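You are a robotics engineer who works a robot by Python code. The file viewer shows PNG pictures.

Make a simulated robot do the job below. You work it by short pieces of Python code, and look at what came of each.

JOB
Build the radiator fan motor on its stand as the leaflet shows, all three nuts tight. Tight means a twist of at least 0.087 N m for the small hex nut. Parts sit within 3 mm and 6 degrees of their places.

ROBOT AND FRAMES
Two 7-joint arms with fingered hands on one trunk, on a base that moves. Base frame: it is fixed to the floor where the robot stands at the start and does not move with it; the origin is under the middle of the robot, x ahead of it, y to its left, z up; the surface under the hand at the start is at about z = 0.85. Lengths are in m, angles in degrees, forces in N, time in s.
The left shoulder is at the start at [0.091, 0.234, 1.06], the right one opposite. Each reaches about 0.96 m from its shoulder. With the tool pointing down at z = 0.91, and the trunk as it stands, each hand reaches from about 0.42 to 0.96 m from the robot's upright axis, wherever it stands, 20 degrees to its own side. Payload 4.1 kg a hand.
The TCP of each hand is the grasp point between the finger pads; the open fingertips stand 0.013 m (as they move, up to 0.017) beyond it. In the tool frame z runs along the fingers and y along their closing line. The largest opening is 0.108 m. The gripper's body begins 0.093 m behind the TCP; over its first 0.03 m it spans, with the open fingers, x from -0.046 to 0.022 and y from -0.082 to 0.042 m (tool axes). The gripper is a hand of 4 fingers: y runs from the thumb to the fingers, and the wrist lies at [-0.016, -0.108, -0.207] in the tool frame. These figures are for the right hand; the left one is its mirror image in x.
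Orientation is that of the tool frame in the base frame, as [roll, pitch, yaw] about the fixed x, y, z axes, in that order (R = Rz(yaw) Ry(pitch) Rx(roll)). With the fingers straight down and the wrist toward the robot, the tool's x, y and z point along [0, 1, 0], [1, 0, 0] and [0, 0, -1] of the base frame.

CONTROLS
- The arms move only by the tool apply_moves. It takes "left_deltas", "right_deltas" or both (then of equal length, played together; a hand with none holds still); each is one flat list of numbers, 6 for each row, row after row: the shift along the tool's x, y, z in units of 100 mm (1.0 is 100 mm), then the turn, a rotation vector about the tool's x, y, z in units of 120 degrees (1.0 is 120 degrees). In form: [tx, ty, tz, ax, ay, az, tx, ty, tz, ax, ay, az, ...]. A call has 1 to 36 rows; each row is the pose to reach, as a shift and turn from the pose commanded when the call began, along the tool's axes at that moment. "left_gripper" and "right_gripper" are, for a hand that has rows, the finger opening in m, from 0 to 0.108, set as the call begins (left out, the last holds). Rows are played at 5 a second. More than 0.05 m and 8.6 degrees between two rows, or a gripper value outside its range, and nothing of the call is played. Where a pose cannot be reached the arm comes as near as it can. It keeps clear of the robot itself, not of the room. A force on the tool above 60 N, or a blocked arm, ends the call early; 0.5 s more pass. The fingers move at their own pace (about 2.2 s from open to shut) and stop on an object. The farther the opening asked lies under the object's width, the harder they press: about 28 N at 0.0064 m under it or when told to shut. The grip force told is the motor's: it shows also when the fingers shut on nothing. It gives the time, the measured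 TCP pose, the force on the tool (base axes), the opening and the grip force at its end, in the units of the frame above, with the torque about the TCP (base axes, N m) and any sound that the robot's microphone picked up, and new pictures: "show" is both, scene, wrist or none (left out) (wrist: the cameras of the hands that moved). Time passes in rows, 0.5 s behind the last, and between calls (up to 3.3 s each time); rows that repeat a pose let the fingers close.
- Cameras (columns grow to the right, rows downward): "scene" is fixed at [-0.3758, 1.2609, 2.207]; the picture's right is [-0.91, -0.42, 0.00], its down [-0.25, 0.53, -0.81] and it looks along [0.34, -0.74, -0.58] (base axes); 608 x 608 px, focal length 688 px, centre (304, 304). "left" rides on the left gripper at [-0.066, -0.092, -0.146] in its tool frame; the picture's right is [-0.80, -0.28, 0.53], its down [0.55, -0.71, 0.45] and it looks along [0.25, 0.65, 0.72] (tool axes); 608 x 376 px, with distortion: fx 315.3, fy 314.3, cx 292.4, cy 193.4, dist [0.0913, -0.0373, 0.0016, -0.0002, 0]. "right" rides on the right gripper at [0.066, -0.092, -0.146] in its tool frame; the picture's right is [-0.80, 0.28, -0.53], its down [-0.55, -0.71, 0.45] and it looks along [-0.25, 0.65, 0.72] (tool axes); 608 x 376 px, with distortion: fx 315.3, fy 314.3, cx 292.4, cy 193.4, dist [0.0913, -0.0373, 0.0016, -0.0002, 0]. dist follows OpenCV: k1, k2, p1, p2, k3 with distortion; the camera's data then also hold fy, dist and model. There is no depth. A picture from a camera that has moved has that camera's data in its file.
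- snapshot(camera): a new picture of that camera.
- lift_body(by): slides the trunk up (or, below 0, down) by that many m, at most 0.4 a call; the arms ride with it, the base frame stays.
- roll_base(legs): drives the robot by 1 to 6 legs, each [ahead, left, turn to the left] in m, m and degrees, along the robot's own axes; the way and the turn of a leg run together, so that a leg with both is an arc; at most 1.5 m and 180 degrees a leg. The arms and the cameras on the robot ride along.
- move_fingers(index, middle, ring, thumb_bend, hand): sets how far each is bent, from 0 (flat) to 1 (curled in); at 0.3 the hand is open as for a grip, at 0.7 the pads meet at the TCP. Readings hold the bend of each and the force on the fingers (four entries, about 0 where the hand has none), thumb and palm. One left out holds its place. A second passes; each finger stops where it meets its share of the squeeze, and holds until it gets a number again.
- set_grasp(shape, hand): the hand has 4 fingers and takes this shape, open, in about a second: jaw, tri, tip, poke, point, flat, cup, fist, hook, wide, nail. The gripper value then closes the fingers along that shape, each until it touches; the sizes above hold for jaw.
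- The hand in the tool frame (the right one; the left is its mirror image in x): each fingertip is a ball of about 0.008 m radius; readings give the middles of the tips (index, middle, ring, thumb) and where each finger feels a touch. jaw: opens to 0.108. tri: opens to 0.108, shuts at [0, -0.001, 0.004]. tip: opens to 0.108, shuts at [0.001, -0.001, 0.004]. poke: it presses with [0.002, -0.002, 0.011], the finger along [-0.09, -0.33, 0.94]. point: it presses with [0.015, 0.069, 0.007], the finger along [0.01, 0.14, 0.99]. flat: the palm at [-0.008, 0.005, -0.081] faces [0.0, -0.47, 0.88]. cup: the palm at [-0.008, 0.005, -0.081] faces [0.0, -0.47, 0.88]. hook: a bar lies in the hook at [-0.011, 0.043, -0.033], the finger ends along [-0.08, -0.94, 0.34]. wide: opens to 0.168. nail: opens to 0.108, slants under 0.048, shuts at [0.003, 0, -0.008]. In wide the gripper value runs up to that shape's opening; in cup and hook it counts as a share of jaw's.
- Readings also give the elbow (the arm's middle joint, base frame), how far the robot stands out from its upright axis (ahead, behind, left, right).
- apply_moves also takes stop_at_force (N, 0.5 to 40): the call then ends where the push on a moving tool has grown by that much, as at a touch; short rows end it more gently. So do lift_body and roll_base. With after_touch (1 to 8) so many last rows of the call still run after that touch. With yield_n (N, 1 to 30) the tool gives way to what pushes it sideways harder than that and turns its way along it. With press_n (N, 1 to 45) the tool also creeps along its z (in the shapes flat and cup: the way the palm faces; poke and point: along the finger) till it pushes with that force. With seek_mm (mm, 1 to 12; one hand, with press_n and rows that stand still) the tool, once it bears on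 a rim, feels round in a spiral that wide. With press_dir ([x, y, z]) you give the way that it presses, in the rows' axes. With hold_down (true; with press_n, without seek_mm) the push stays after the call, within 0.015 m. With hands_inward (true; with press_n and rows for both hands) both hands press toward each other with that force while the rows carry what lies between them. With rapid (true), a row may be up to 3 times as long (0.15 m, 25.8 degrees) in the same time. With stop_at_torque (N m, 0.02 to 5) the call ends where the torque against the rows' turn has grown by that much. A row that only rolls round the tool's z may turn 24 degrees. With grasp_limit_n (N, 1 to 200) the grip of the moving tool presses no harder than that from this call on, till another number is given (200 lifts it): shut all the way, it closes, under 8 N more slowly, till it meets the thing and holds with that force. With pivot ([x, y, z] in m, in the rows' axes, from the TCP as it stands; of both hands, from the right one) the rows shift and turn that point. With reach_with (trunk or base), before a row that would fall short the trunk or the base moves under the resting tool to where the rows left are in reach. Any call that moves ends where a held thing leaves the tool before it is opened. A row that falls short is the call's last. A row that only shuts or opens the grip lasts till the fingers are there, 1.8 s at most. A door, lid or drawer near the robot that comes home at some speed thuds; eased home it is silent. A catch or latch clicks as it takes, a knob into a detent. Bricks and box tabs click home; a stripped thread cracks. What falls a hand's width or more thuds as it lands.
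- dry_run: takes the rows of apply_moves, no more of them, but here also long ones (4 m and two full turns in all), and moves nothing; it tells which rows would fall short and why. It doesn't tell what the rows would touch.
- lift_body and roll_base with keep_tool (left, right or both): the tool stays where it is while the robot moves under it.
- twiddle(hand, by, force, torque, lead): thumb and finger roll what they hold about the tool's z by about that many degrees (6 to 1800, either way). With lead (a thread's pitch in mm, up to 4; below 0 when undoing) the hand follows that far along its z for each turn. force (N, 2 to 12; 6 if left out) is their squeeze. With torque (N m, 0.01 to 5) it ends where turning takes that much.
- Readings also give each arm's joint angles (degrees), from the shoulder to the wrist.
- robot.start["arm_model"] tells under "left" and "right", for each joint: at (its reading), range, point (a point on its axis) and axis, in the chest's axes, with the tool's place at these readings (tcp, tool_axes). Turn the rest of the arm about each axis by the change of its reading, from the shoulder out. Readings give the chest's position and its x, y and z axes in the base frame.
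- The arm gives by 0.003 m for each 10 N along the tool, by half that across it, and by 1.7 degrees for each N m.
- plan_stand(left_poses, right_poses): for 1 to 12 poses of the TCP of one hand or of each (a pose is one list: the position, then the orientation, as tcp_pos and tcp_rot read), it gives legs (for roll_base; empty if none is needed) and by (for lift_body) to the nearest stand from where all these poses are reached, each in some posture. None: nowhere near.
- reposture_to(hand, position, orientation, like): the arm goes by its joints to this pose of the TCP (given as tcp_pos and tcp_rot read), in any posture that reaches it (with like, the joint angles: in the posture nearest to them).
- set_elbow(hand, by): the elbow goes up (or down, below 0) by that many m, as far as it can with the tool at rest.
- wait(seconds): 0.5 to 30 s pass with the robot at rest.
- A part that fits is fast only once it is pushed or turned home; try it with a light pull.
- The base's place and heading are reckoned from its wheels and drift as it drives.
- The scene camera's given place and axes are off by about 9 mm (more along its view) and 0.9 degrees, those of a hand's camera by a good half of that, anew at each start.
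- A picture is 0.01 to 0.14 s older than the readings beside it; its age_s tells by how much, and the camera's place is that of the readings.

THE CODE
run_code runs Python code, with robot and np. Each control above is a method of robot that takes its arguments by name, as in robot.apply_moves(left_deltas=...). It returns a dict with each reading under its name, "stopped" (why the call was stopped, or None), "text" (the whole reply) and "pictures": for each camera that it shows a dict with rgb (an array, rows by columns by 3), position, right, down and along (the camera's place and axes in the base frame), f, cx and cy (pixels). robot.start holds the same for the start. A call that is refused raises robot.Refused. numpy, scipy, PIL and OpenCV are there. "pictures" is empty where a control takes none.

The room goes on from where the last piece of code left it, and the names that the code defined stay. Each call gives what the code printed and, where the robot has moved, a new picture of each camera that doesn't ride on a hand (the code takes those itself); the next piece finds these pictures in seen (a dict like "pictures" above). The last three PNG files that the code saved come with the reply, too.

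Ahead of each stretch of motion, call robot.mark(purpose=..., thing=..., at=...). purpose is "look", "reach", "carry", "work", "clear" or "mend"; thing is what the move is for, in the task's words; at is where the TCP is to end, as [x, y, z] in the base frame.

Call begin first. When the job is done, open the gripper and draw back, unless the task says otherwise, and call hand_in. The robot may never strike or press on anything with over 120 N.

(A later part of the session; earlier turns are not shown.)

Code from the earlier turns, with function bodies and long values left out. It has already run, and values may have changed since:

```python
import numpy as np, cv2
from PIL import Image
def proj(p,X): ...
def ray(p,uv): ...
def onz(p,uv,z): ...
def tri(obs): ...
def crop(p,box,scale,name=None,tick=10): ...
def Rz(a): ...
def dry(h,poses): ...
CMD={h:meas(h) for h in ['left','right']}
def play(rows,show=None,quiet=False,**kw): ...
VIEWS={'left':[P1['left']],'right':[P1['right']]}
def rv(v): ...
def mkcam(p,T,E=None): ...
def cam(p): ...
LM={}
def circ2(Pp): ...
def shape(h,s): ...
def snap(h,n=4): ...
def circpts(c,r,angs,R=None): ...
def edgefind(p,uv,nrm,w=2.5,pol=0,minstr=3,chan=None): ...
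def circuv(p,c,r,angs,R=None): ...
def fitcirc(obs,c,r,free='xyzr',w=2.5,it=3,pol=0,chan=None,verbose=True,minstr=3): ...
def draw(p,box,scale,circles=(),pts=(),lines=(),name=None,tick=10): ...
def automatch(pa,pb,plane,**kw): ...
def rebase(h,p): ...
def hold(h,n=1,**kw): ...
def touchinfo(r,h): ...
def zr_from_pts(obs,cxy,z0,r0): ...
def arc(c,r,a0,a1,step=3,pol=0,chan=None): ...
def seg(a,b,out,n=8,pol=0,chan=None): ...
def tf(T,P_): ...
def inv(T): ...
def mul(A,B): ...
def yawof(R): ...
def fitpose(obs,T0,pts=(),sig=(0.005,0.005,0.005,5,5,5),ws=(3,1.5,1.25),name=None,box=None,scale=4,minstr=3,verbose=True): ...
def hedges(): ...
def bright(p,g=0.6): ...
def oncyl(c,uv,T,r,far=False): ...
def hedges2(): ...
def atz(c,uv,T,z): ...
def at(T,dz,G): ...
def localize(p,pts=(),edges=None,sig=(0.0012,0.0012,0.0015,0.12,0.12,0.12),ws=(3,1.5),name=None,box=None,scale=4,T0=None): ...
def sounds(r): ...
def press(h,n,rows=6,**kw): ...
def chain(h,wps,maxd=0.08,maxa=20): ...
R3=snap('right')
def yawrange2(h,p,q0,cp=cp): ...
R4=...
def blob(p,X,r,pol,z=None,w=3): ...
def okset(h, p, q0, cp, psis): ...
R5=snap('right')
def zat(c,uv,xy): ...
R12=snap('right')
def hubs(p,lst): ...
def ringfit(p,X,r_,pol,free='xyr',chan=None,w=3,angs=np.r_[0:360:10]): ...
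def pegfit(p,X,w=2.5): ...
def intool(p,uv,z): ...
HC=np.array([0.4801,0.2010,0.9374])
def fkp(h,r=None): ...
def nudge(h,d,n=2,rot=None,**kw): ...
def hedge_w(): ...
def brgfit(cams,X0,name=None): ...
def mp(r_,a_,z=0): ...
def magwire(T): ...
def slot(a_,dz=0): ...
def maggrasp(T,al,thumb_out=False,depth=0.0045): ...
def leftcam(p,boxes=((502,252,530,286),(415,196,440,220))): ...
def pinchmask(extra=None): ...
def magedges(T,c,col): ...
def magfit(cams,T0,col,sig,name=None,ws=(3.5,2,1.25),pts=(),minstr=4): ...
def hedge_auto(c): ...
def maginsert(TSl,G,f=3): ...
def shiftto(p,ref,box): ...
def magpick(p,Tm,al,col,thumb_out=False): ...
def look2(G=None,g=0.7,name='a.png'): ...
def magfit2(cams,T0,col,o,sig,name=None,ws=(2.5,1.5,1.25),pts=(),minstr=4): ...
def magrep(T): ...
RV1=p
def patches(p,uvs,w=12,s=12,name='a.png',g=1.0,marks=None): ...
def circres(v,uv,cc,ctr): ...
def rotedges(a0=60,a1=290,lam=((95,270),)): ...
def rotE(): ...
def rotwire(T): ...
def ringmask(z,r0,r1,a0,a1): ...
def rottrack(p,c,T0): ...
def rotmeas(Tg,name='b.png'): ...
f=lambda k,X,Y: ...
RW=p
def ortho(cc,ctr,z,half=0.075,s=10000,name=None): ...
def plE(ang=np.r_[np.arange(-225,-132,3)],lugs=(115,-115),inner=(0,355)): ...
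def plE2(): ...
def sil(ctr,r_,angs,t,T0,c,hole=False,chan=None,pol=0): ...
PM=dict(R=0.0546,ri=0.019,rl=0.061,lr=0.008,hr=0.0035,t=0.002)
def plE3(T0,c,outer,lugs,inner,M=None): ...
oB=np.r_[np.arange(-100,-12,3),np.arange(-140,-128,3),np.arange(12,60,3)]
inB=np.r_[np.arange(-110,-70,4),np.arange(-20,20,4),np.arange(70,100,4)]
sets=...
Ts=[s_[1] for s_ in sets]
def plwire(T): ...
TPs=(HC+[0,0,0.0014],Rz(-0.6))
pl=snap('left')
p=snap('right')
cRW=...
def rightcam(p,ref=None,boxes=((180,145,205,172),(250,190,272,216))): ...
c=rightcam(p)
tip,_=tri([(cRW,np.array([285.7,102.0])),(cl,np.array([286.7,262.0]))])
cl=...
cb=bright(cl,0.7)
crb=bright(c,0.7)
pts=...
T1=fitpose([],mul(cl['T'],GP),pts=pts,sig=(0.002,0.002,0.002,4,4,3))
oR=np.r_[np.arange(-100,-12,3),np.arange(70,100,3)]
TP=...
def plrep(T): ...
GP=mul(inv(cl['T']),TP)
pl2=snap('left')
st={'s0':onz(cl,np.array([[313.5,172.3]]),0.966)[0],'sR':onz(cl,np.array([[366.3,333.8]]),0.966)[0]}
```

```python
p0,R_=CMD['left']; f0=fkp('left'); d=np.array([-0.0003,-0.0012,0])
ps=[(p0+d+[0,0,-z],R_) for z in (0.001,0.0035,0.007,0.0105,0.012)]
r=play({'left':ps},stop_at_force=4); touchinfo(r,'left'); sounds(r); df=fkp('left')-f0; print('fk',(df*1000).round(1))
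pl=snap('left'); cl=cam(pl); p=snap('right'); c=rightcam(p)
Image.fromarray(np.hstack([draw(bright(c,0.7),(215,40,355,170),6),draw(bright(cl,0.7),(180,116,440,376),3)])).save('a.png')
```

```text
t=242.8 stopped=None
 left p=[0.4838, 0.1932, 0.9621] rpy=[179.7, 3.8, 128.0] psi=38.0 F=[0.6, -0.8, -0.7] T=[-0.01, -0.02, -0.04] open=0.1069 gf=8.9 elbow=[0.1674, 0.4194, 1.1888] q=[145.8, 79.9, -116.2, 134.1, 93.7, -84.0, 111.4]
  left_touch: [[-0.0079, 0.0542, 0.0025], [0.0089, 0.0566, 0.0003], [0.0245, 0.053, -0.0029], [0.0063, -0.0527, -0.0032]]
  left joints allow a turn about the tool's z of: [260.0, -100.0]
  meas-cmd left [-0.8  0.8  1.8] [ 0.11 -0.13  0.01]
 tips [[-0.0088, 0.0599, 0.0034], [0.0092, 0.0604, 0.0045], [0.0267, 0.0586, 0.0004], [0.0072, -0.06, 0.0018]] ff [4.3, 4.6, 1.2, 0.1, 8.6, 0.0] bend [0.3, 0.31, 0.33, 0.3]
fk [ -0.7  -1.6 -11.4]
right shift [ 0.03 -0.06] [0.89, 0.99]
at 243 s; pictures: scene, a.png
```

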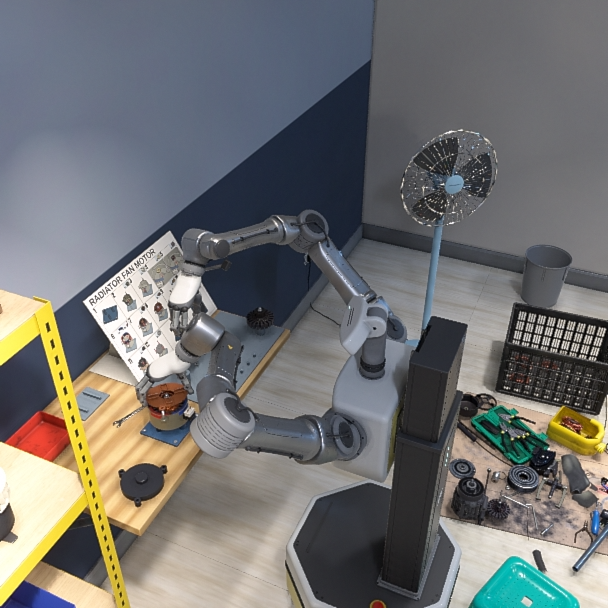

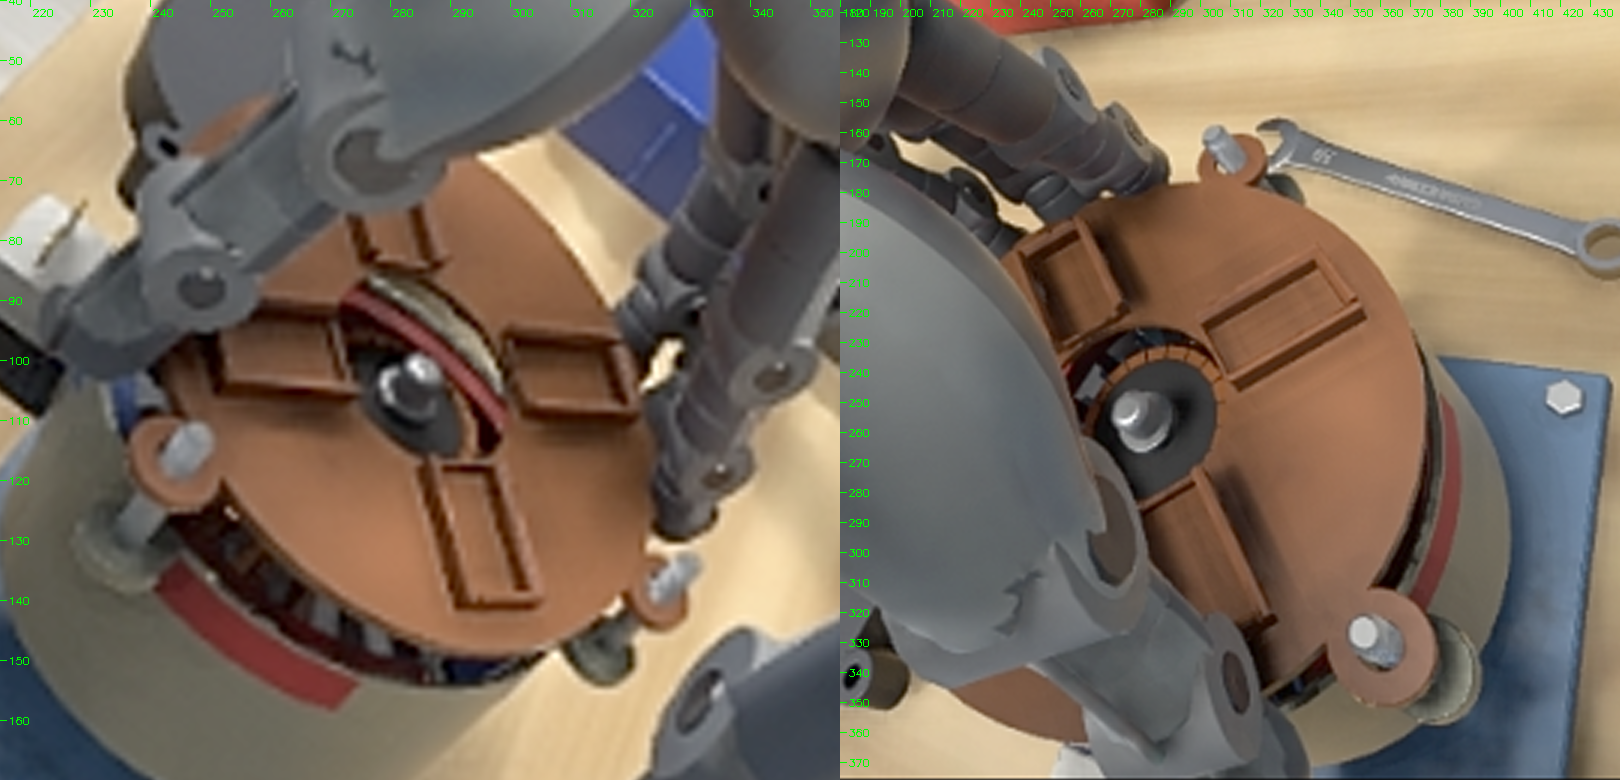

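```python
def plmeas(T0,name='a.png'):
    pl=snap('left'); cl=cam(pl); p=snap('right'); c=rightcam(p)
    cb=bright(cl,0.7); crb=bright(c,0.7)
    m=np.full((376,608),255,np.uint8)
    Er=[sil((0,0,0),PM['R'],oR,PM['t'],T0,crb,chan=(-1,1,0))]
    El=[sil((0,0,0),PM['R'],oB,PM['t'],T0,cb,chan=(-1,1,0))]+[sil(mp(0.061,a),PM['lr'],np.arange(a-100,a+101,10),PM['t'],T0,cb,chan=(-1,1,0)) for a in (0,-115)]
    T=fitpose([(cb,El),(crb,Er)],T0,sig=(0.001,0.001,0.002,3,3,1),ws=(4,2,1.25)); plrep(T)
    Image.fromarray(np.hstack([draw(crb,(215,40,355,170),6,lines=plwire(T)),draw(cb,(180,116,440,376),3,lines=plwire(T))])).save(name)
    return T,pl,cl
TP2,pl,cl=plmeas((TP[0]+df,rv(np.radians([0.7,0.9,0]))@TP[1]))
```

```text
right shift [ 0.04 -0.06] [0.89, 0.99]
pose [0.48   0.2021 0.9622] yaw -0.18 zaxis [ 6.63 -8.01] n 109 med px 0.23 sd [0.07 0.08 0.17] [0.12 0.17 0.07]
s0 [ -0.6   2.1 -10.5]
sL [0.8 0.6 6.3]
sR [-0.2  1.4 -8.4]
centre [-0.1  1.1 24.8]
at 243 s; pictures: a.png
```

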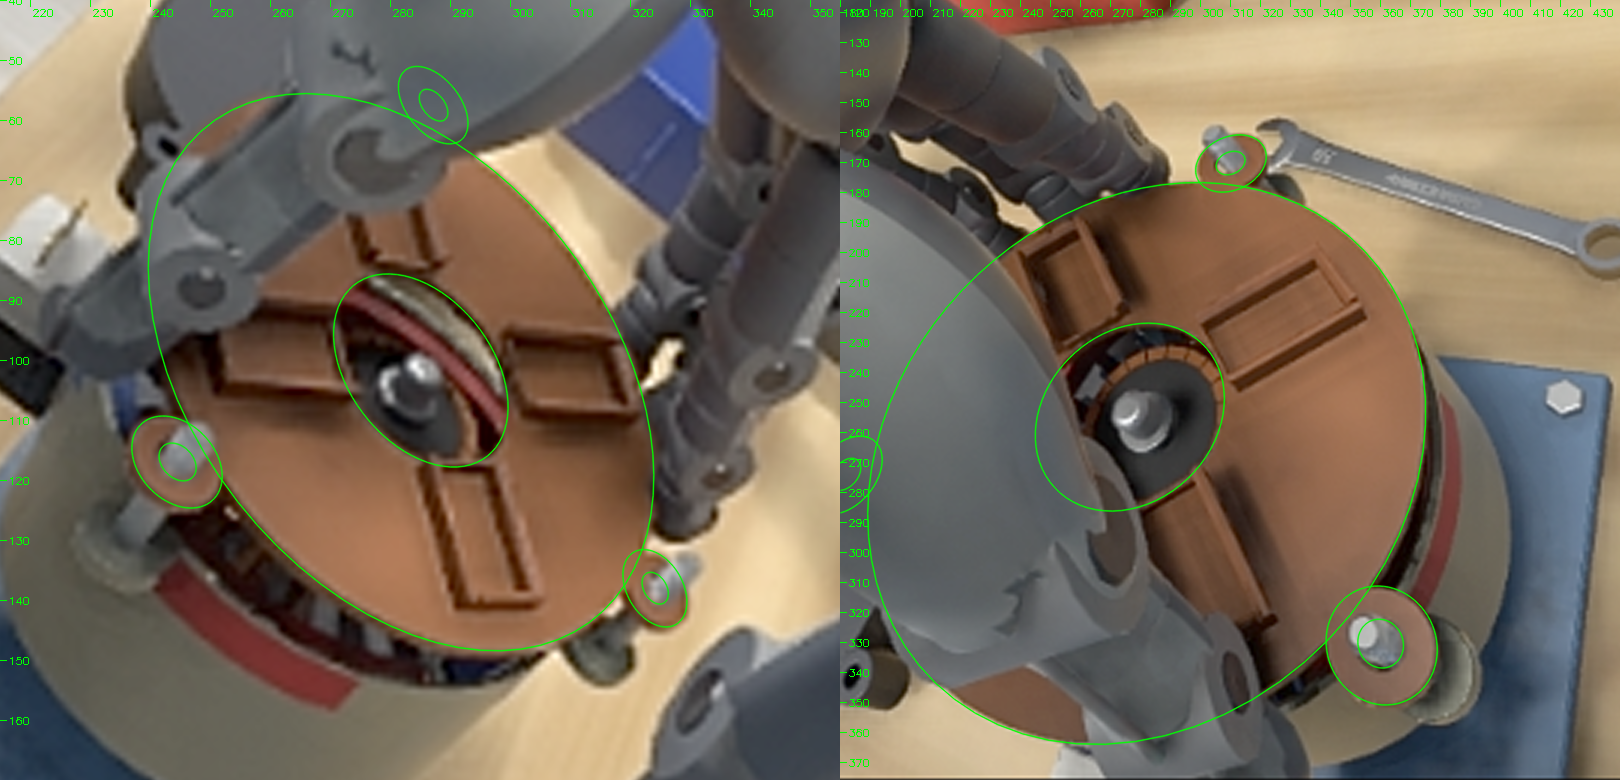

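```python
p0,R_=CMD['left']; f0=fkp('left')
zax=TP2[1][:,2]; ax=np.cross(zax,[0,0,1.]); ang=np.arcsin(np.linalg.norm(ax)); ax/=np.linalg.norm(ax)
off=TP2[0]-cl['T'][0]; print(np.degrees(ang),off)
ps=[]
for k,dz in ((0.3,0.0005),(0.62,0.0012),(0.9,0.003),(1,0.0065),(1,0.0105),(1,0.0145),(1,0.018)):
    Q=rv(ax*ang*k); ps.append((p0+off-Q@off+[0,-0.0004*k,-dz],Q@R_))
t=dry('left',ps); print(t[:200]); assert t.startswith('every row')
r=play({'left':ps},stop_at_force=4); touchinfo(r,'left'); sounds(r); df=fkp('left')-f0; print('fk',(df*1000).round(1))
pl=snap('left'); cl=cam(pl); p=snap('right'); c=rightcam(p)
Image.fromarray(np.hstack([draw(bright(c,0.7),(215,40,355,170),6),draw(bright(cl,0.7),(180,116,440,376),3)])).save('a.png')
```

```text
10.45437175031541 [-0.00300509  0.0081571   0.00096351]
every row is in reach
left fingertips at the last pose, as now bent (base frame): [[0.537, 0.222, 0.943], [0.527, 0.236, 0.938], [0.514, 0.249, 0.937], [0.433, 0.161, 0.94]]
t=244.7 stopped=None
 left p=[0.4839, 0.1933, 0.9429] rpy=[179.4, 14.2, 127.8] psi=37.9 F=[0.1, 0.2, -0.7] T=[0.02, -0.01, -0.03] open=0.1053 gf=9.0 elbow=[0.1462, 0.4516, 1.1608] q=[144.3, 86.6, -117.8, 140.2, 85.1, -77.1, 118.5]
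  left_touch: [[-0.0062, 0.0537, 0.0032], [0.0092, 0.055, 0.0009], [0.0255, 0.0526, -0.0036], [0.0065, -0.0534, -0.0028]]
  left joints allow a turn about the tool's z of: [270.0, -100.0]
  meas-cmd left [-0.8  1.3 -0.9] [ 0.14 -0.09 -0.11]
 tips [[-0.0088, 0.0599, 0.0034], [0.0097, 0.0602, 0.0058], [0.027, 0.058, 0.0006], [0.0072, -0.06, 0.0018]] ff [4.7, 4.4, 1.2, 0.0, 9.3, 0.0] bend [0.3, 0.31, 0.33, 0.31]
fk [  1.3  -1.3 -19.6]
right shift [-0.04  0.13] [0.9, 0.99]
at 245 s; pictures: scene, a.png
```

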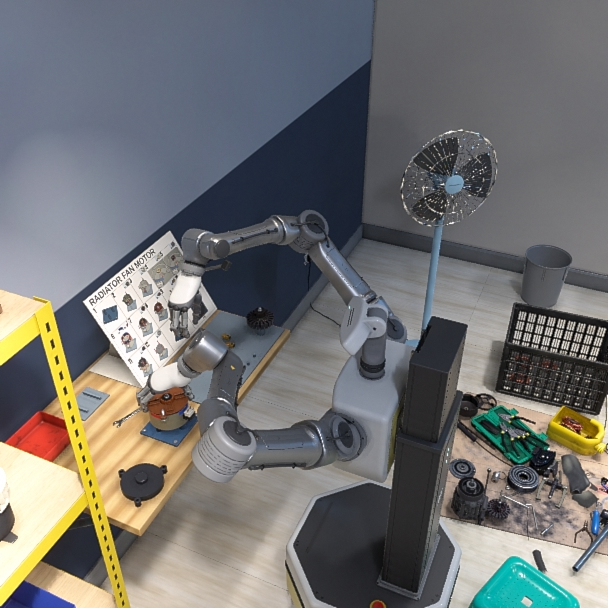

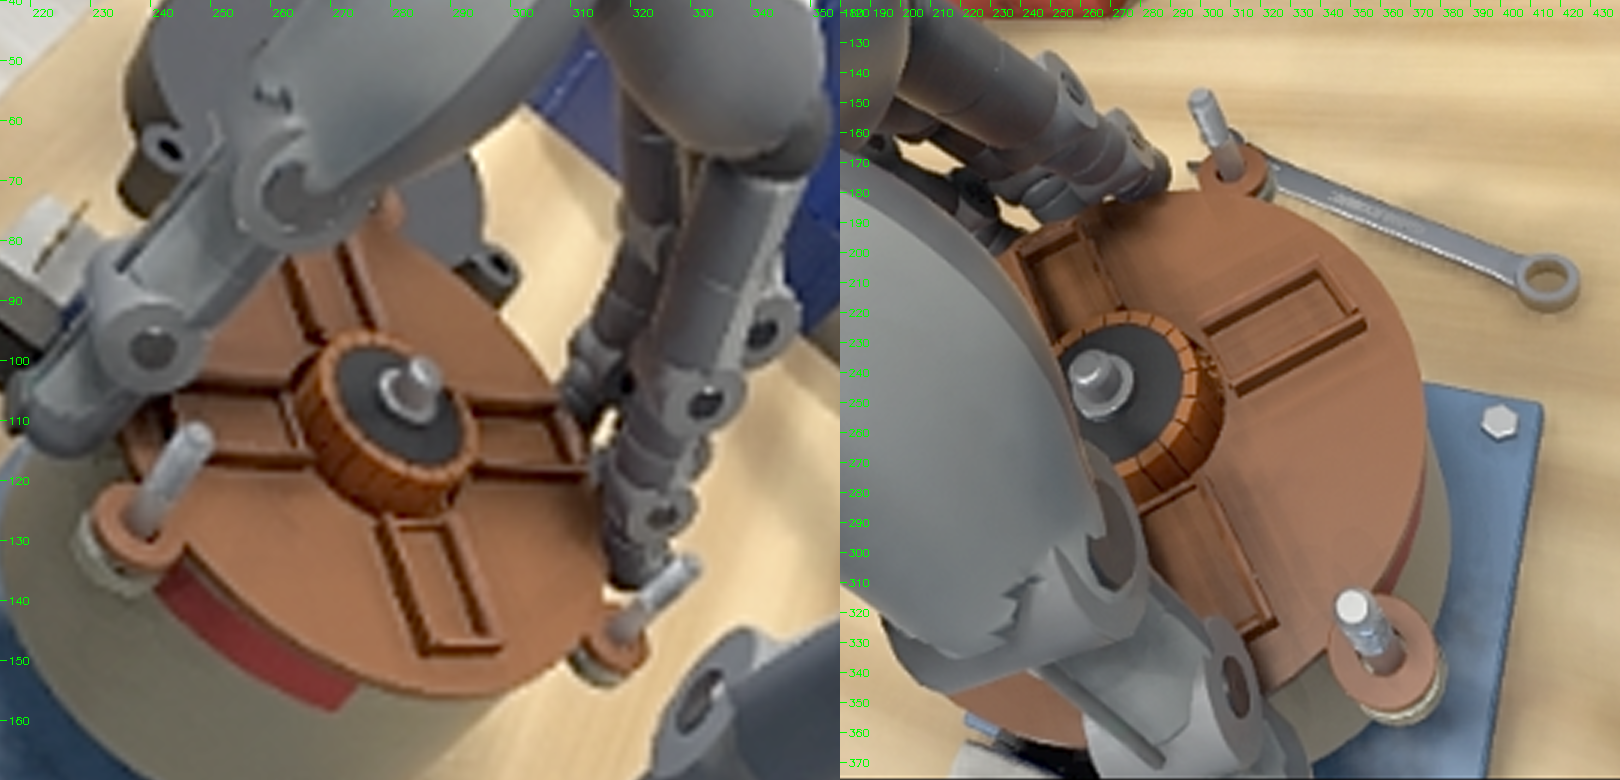

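```python
p0,R_=CMD['left']; f0=fkp('left')
r=play({'left':[(p0+[0,0,-z],R_) for z in (0.002,0.004,0.0055)]},stop_at_force=3); touchinfo(r,'left'); print('fk',((fkp('left')-f0)*1000).round(1))
r=hold('left',1,left_gripper=0.122); sounds(r); touchinfo(r,'left')
pl=snap('left'); cl=cam(pl); p=snap('right'); c=rightcam(p)
Image.fromarray(np.hstack([draw(bright(c,0.7),(215,40,355,170),6,lines=plwire(TPs)),draw(bright(cl,0.7),(180,116,440,376),3)])).save('a.png')
```

```text
CMD reset to measured
t=246.2 stopped=stopped in row 3 (left hand): the force on the tool changed by as much as was asked; the commanded pose now lies on the row's line, as far along as the tool got
 left p=[0.4838, 0.1921, 0.9395] rpy=[179.5, 14.2, 127.4] psi=37.5 F=[-1.2, -2.1, 0.3] T=[-0.04, 0.08, -0.07] open=0.1013 gf=9.3 elbow=[0.1488, 0.4561, 1.156] q=[143.7, 86.7, -117.8, 140.5, 84.5, -76.8, 118.7]
  left_touch: [[-0.0084, 0.0533, 0.0019], [0.0102, 0.0558, -0.0004], [0.0267, 0.0525, -0.004], [0.0059, -0.0517, -0.0031]]
  left joints allow a turn about the tool's z of: [270.0, -100.0]
  stopped in row 3 (left hand): the force on the tool changed by as much as was asked; the commanded pose now lies on the row's line, as far along as the tool got
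  meas-cmd left [0. 0. 0.] [0. 0. 0.]
 tips [[-0.0095, 0.0568, 0.0046], [0.0099, 0.0568, 0.0053], [0.027, 0.0579, 0.0001], [0.0063, -0.0554, 0.0023]] ff [3.5, 1.6, 0.4, 0.0, 6.7, 0.1] bend [0.34, 0.33, 0.34, 0.32]
fk [ 0.3 -0.6 -3.7]
t=247.8 stopped=None
 left p=[0.4845, 0.194, 0.9395] rpy=[179.6, 14.2, 127.9] psi=38.0 F=[-0.1, -0.2, -0.1] T=[-0.01, 0.0, -0.01] open=0.1173 gf=0.1 elbow=[0.15, 0.4523, 1.157] q=[143.7, 86.6, -117.9, 140.6, 84.4, -77.0, 119.0]
  left_mean force: [-0.33, -0.55, 0.58]
  right_mean force: [0.07, -0.24, -0.03]
  left joints allow a turn about the tool's z of: [270.0, -100.0]
  meas-cmd left [0.7 1.9 0. ] [-0.06  0.08  0.48]
 tips [[-0.0086, 0.0662, 0.002], [0.0103, 0.0691, -0.0004], [0.0283, 0.0702, -0.0042], [0.0085, -0.0678, -0.0022]] ff [0.1, 0.0, 0.0, 0.0, 0.0, 0.0] bend [0.26, 0.27, 0.26, 0.18]
right shift [ 0.05 -0.01] [0.9, 0.99]
at 248 s; pictures: scene, a.png
```

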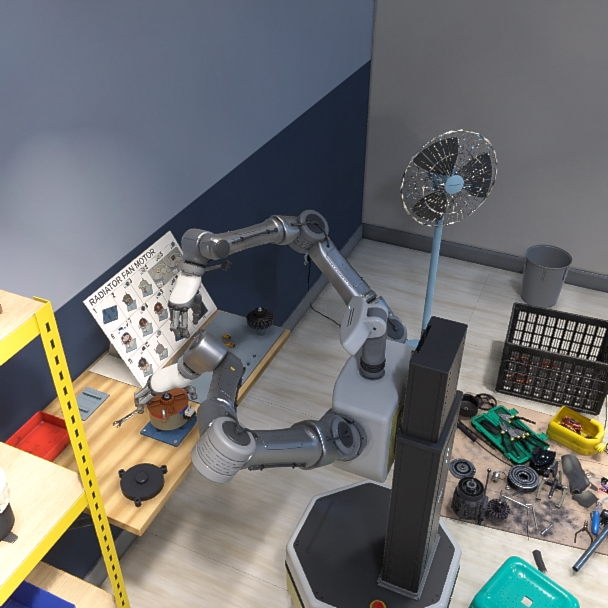

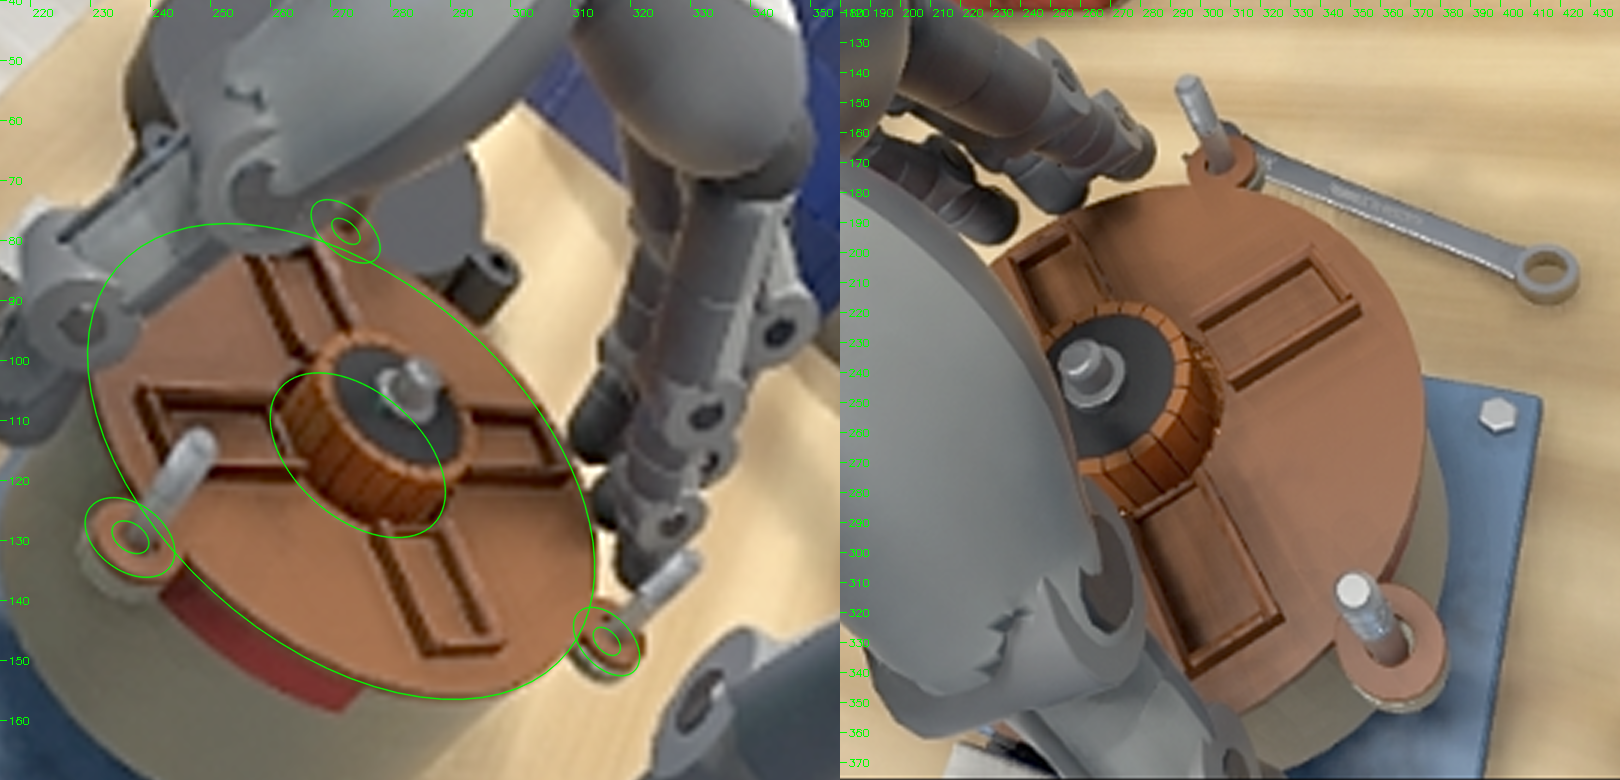

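```python
LP9=pl
RBB=[v for v in VIEWS['right'] if abs(v['reading']['right_tcp_pos'][2]-0.9184)<0.0003 and abs(v['reading']['right_tcp_pos'][0]-0.5779)<0.0003][0]
RBA=[v for v in VIEWS['right'] if abs(v['reading']['right_tcp_pos'][2]-0.9145)<0.0003 and abs(v['reading']['right_tcp_pos'][0]-0.5809)<0.0003][0]
ims=[ortho(cam(v),[0.50,-0.125],0.866,half=0.09,s=3500) for v in (R3,R4,R12,RV1,RBB,R5)]
Image.fromarray(np.vstack([np.hstack(ims[:3]),np.hstack(ims[3:])])).save('a.png')
```

```text
at 248 s; pictures: a.png
```

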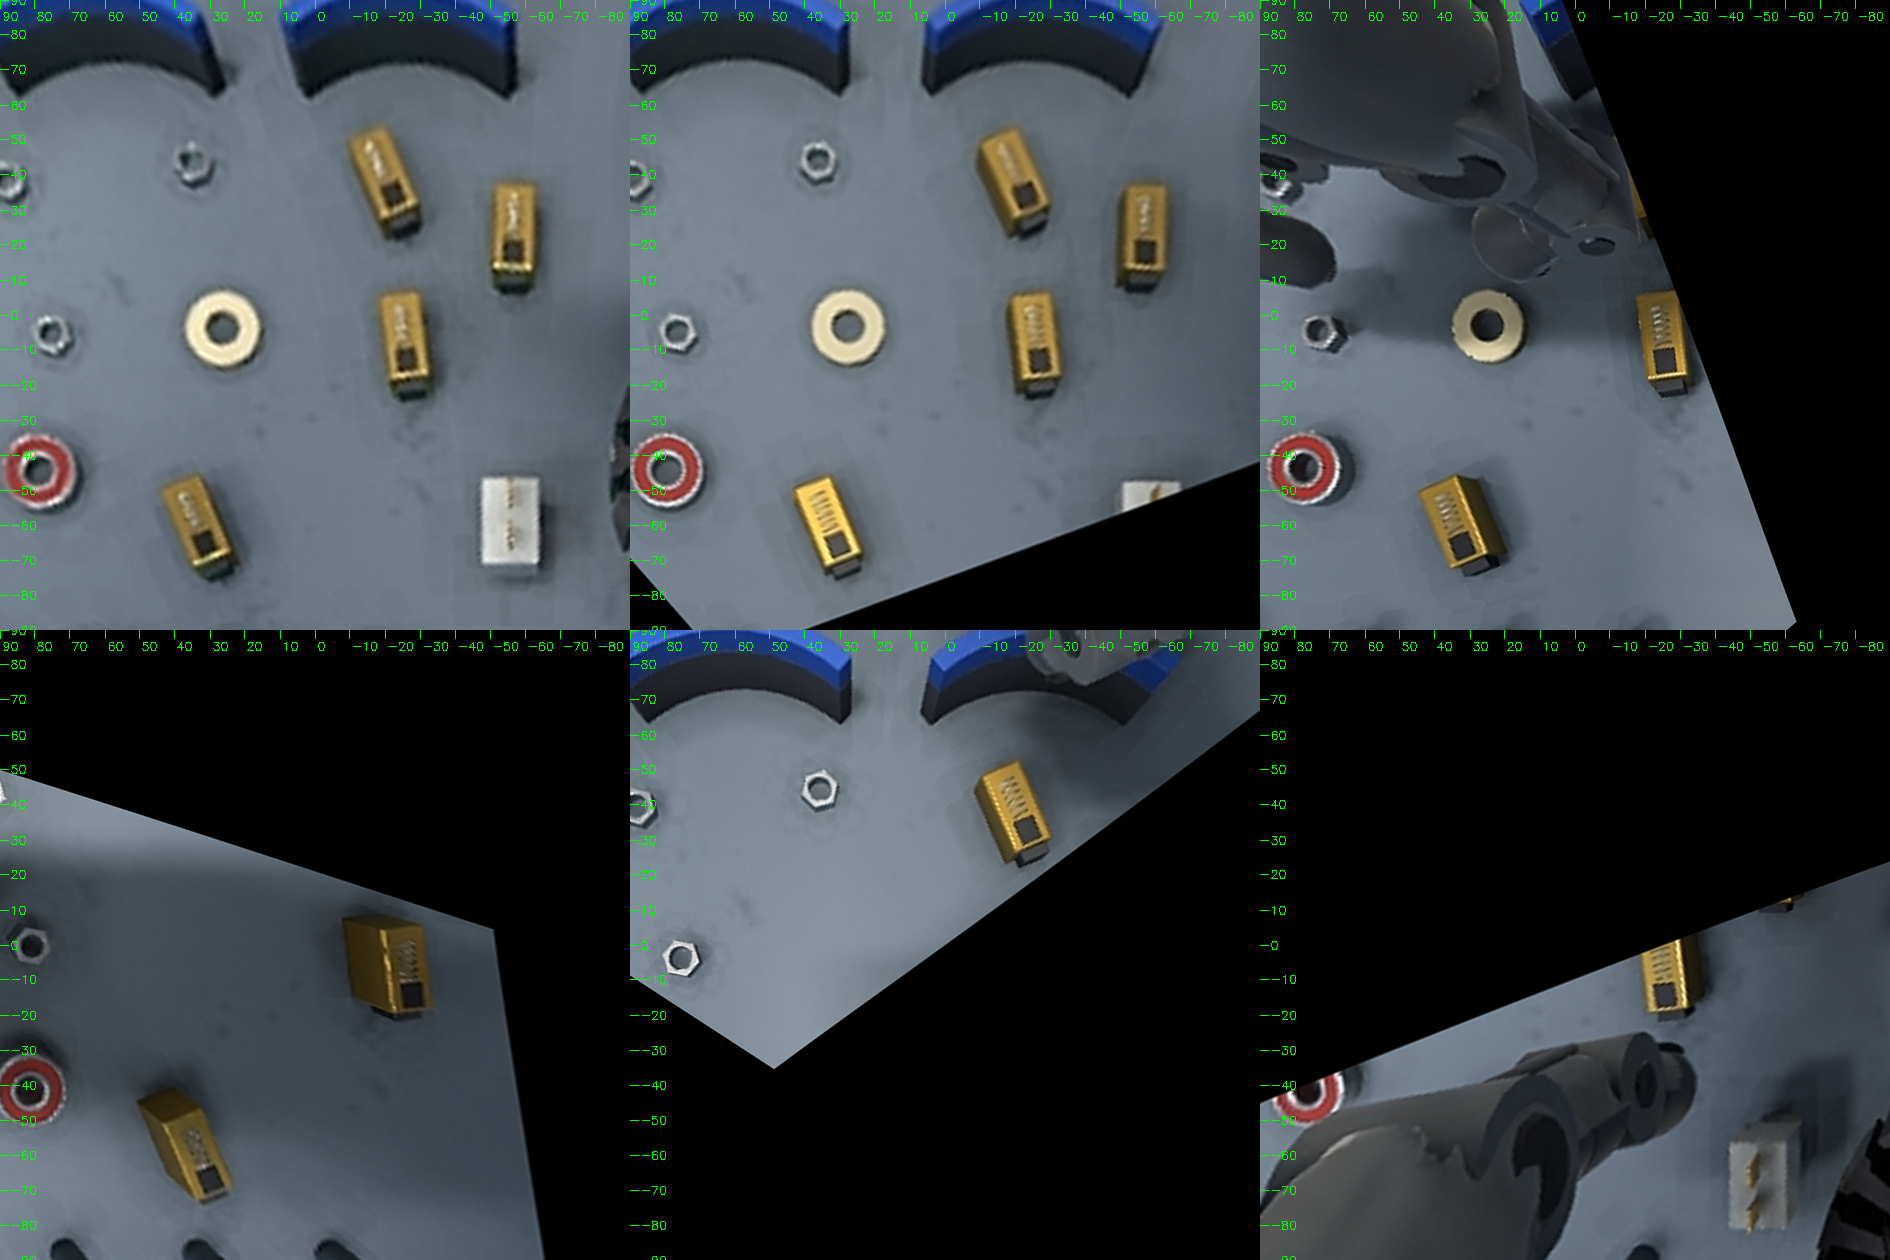

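```python
cc=cam(RBB); Ti=inv(cc['T']); o_=tf(Ti,cc['position'])[0]
for nm,uv,xs in (('thumbIP',(291,292),(0.008,0.011)),('thumbMCP',(324,297),(0.010,0.014)),('idxDIP',(312,226),(0.008,0.011)),('idxPIP',(336,181),(0.012,0.016))):
    d=Ti[1]@ray(cc,np.array(uv,float))[0]; print(nm,[(o_+d*(x_-o_[0])/d[0]).round(4) for x_ in xs])
BK=dict(L=0.024,W=0.0115,H=0.011)
def boxE(T0,c,M=None,n=7):
    M=M or BK; L,W,H=M['L']/2,M['W']/2,M['H']; o=tf(inv(T0),c['position'])[0]
    C=[np.array(v) for v in ((L,W,0),(-L,W,0),(-L,-W,0),(L,-W,0))]; N=[np.array(v,float) for v in ((0,1,0),(-1,0,0),(0,-1,0),(1,0,0))]
    vis=[(o-C[i])@N[i]>0 for i in range(4)]; E=[]; dn=np.array([0,0,-H]); ch=(-1,0,1)
    for i in range(4):
        a,b=C[i],C[(i+1)%4]; a,b=a+(b-a)*0.12,b+(a-b)*0.12
        if i!=1: E.append(dict(seg(a+dn,b+dn,N[i],n) if vis[i] else seg(a,b,N[i],n),chan=ch))
        elif not vis[i]: E.append(dict(seg(a,b,N[i],n),chan=ch))
        if vis[i]!=vis[i-1]: E.append(dict(seg(C[i]+dn*0.15,C[i]+dn*0.85,N[i] if not vis[i] else N[i-1],4),chan=ch))
    return E
def boxwire(T,M=None):
    M=M or BK; L,W,H=M['L']/2,M['W']/2,M['H']; P_=np.array([(L,W,0),(-L,W,0),(-L,-W,0),(L,-W,0),(L,W,0)])
    return [tf(T,P_),tf(T,P_-[0,0,H])]
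K={1:(np.array([0.4425,-0.091,0.867]),Rz(20)),2:(np.array([0.4945,-0.150,0.867]),Rz(4)),3:(np.array([0.5255,-0.1815,0.867]),Rz(-1)),4:(np.array([0.5405,-0.1445,0.867]),Rz(19))}
i0=[i for i,v in enumerate(VIEWS['right']) if v is RBB][0]
vs=[(VIEWS['right'][i0],4),(VIEWS['right'][i0+1],4),(R12,1),(RV1,1),(RV1,2),(R4,1)]
ims=[]
for v,k in vs:
    cc=cam(v); T=fitpose([(cc,boxE(K[k],cc))],K[k],sig=(0.003,0.003,0.0002,0.05,0.05,3),ws=(4,2,1.25))
    u=proj(cc,T[0])[0].round().astype(int); ims.append(draw(bright(cc,0.7),(u[0]-35,u[1]-32,u[0]+35,u[1]+38),9,lines=boxwire(T)))
Image.fromarray(np.vstack([np.hstack(ims[:3]),np.hstack(ims[3:])])).save('a.png')
```

```text
thumbIP [array([ 0.008 , -0.0281, -0.0147]), array([ 0.011 , -0.0313, -0.0209])]
thumbMCP [array([ 0.01  , -0.0393, -0.0473]), array([ 0.014 , -0.0428, -0.0538])]
idxDIP [array([ 0.008 ,  0.0122, -0.0147]), array([ 0.011 ,  0.0071, -0.021 ])]
idxPIP [array([ 0.012 ,  0.032 , -0.0347]), array([ 0.016 ,  0.0234, -0.0423])]
pose [ 0.5391 -0.1452  0.867 ] yaw 22.78 zaxis [ 0. -0.] n 25 med px 0.12 sd [0.12 0.08 0.2 ] [0.05 0.05 0.74]
pose [ 0.5401 -0.1444  0.8671] yaw 22.68 zaxis [ 0. -0.] n 25 med px 0.20 sd [0.12 0.08 0.2 ] [0.05 0.05 0.74]
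pose [ 0.4408 -0.0909  0.867 ] yaw 22.31 zaxis [-0.  0.] n 26 med px 0.21 sd [0.08 0.15 0.2 ] [0.05 0.05 0.9 ]
pose [ 0.4411 -0.0908  0.8671] yaw 22.28 zaxis [ 0. -0.] n 32 med px 0.19 sd [0.16 0.17 0.2 ] [0.05 0.05 0.59]
pose [ 0.4935 -0.1501  0.8671] yaw 6.74 zaxis [-0.  0.] n 36 med px 0.33 sd [0.09 0.22 0.19] [0.05 0.05 1.02]
pose [ 0.4408 -0.0917  0.867 ] yaw 21.48 zaxis [-0.    0.01] n 26 med px 0.27 sd [0.14 0.11 0.2 ] [0.05 0.05 0.76]
at 248 s; pictures: a.png
```

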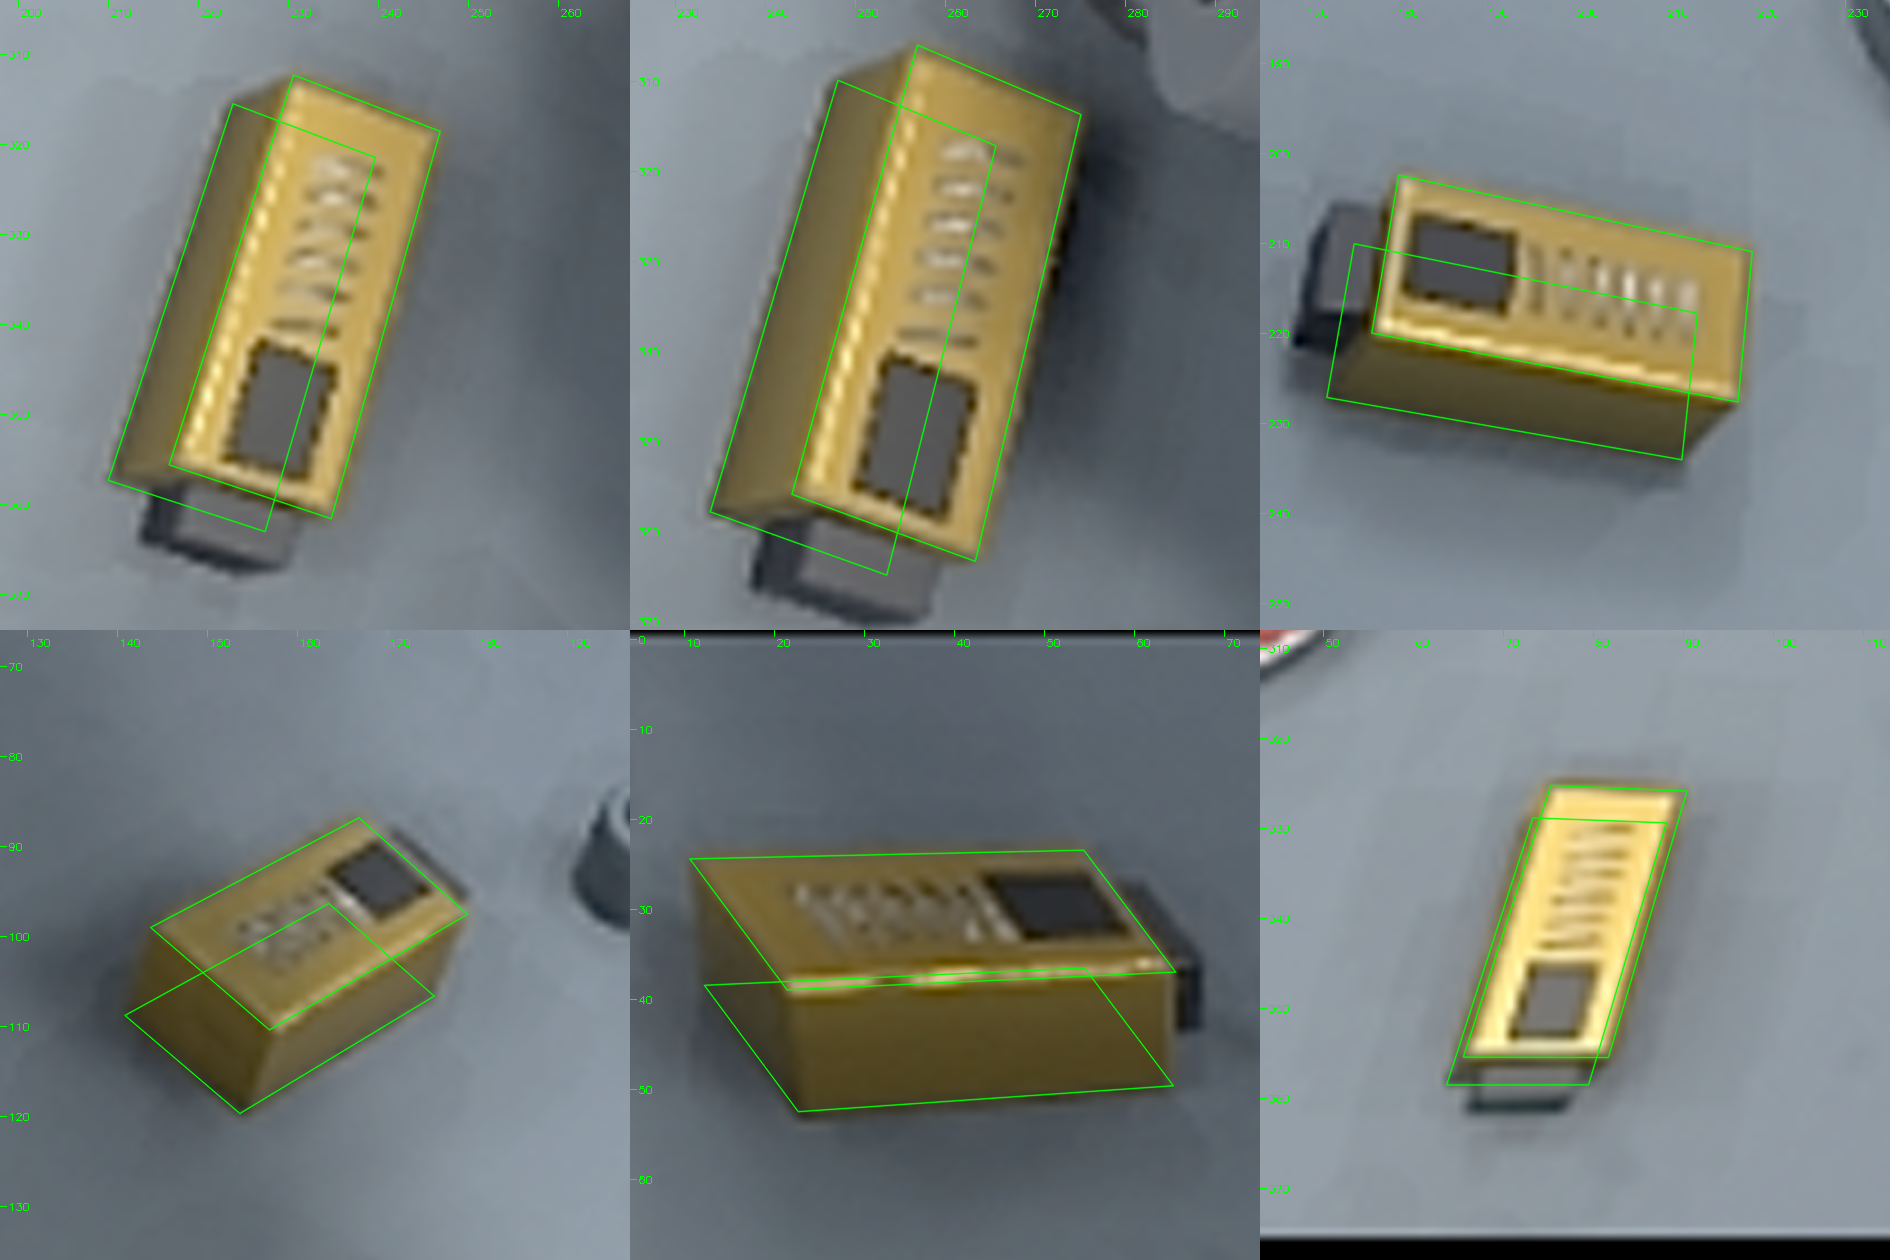

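```python
def ortho2(cc,T,ur,vr,z=0,s=20000):
    u=np.arange(ur[0],ur[1],1/s); v=np.arange(vr[1],vr[0],-1/s)
    X=np.stack([u[None,:]+0*v[:,None],v[:,None]+0*u[None,:],np.full((len(v),len(u)),z)],-1)
    uv=proj(cc,tf(T,X.reshape(-1,3))).reshape(len(v),len(u),2).astype(np.float32)
    im=cv2.remap(np.ascontiguousarray(cc['rgb']),uv[...,0],uv[...,1],cv2.INTER_CUBIC)
    for k in range(int(np.ceil(ur[0]*200)),int(ur[1]*200)+1):
        q=int((k/200-ur[0])*s); cv2.line(im,(q,0),(q,8),(0,255,0),1); cv2.putText(im,str(k*5),(q+2,20),0,0.4,(0,255,0),1)
    for k in range(int(np.ceil(vr[0]*200)),int(vr[1]*200)+1):
        q=int((vr[1]-k/200)*s); cv2.line(im,(0,q),(8,q),(0,255,0),1); cv2.putText(im,str(k*5),(14,q+4),0,0.4,(0,255,0),1)
    return im
ims=[]
for k,A in ((1,135),(1,-135),(3,-45),(3,-135),(0,135),(2,-135)):
    cc=sets[k][0]; T=(Ts[k][0],Ts[k][1]@Rz(A)); o=tf(inv(T),cc['position'])[0]; print(k,A,'cam in pocket frame',o.round(3),'shift per mm',((np.array([0.032,0])-o[:2])/o[2]).round(2))
    ims.append(ortho2(cc,T,(0.013,0.053),(-0.0125,0.0125),0,s=20000))
Image.fromarray(np.vstack([np.hstack(ims[k:k+2]) for k in (0,2,4)])).save('a.png')
```

```text
1 135 cam in pocket frame [ 0.115 -0.004  0.145] shift per mm [-0.57  0.02]
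1 -135 cam in pocket frame [-0.004 -0.115  0.145] shift per mm [0.25 0.79]
3 -45 cam in pocket frame [ 0.059 -0.101  0.138] shift per mm [-0.2   0.73]
3 -135 cam in pocket frame [0.101 0.059 0.138] shift per mm [-0.5  -0.43]
0 135 cam in pocket frame [ 0.113 -0.007  0.193] shift per mm [-0.42  0.04]
2 -135 cam in pocket frame [0.103 0.059 0.17 ] shift per mm [-0.42 -0.35]
at 248 s; pictures: a.png
```

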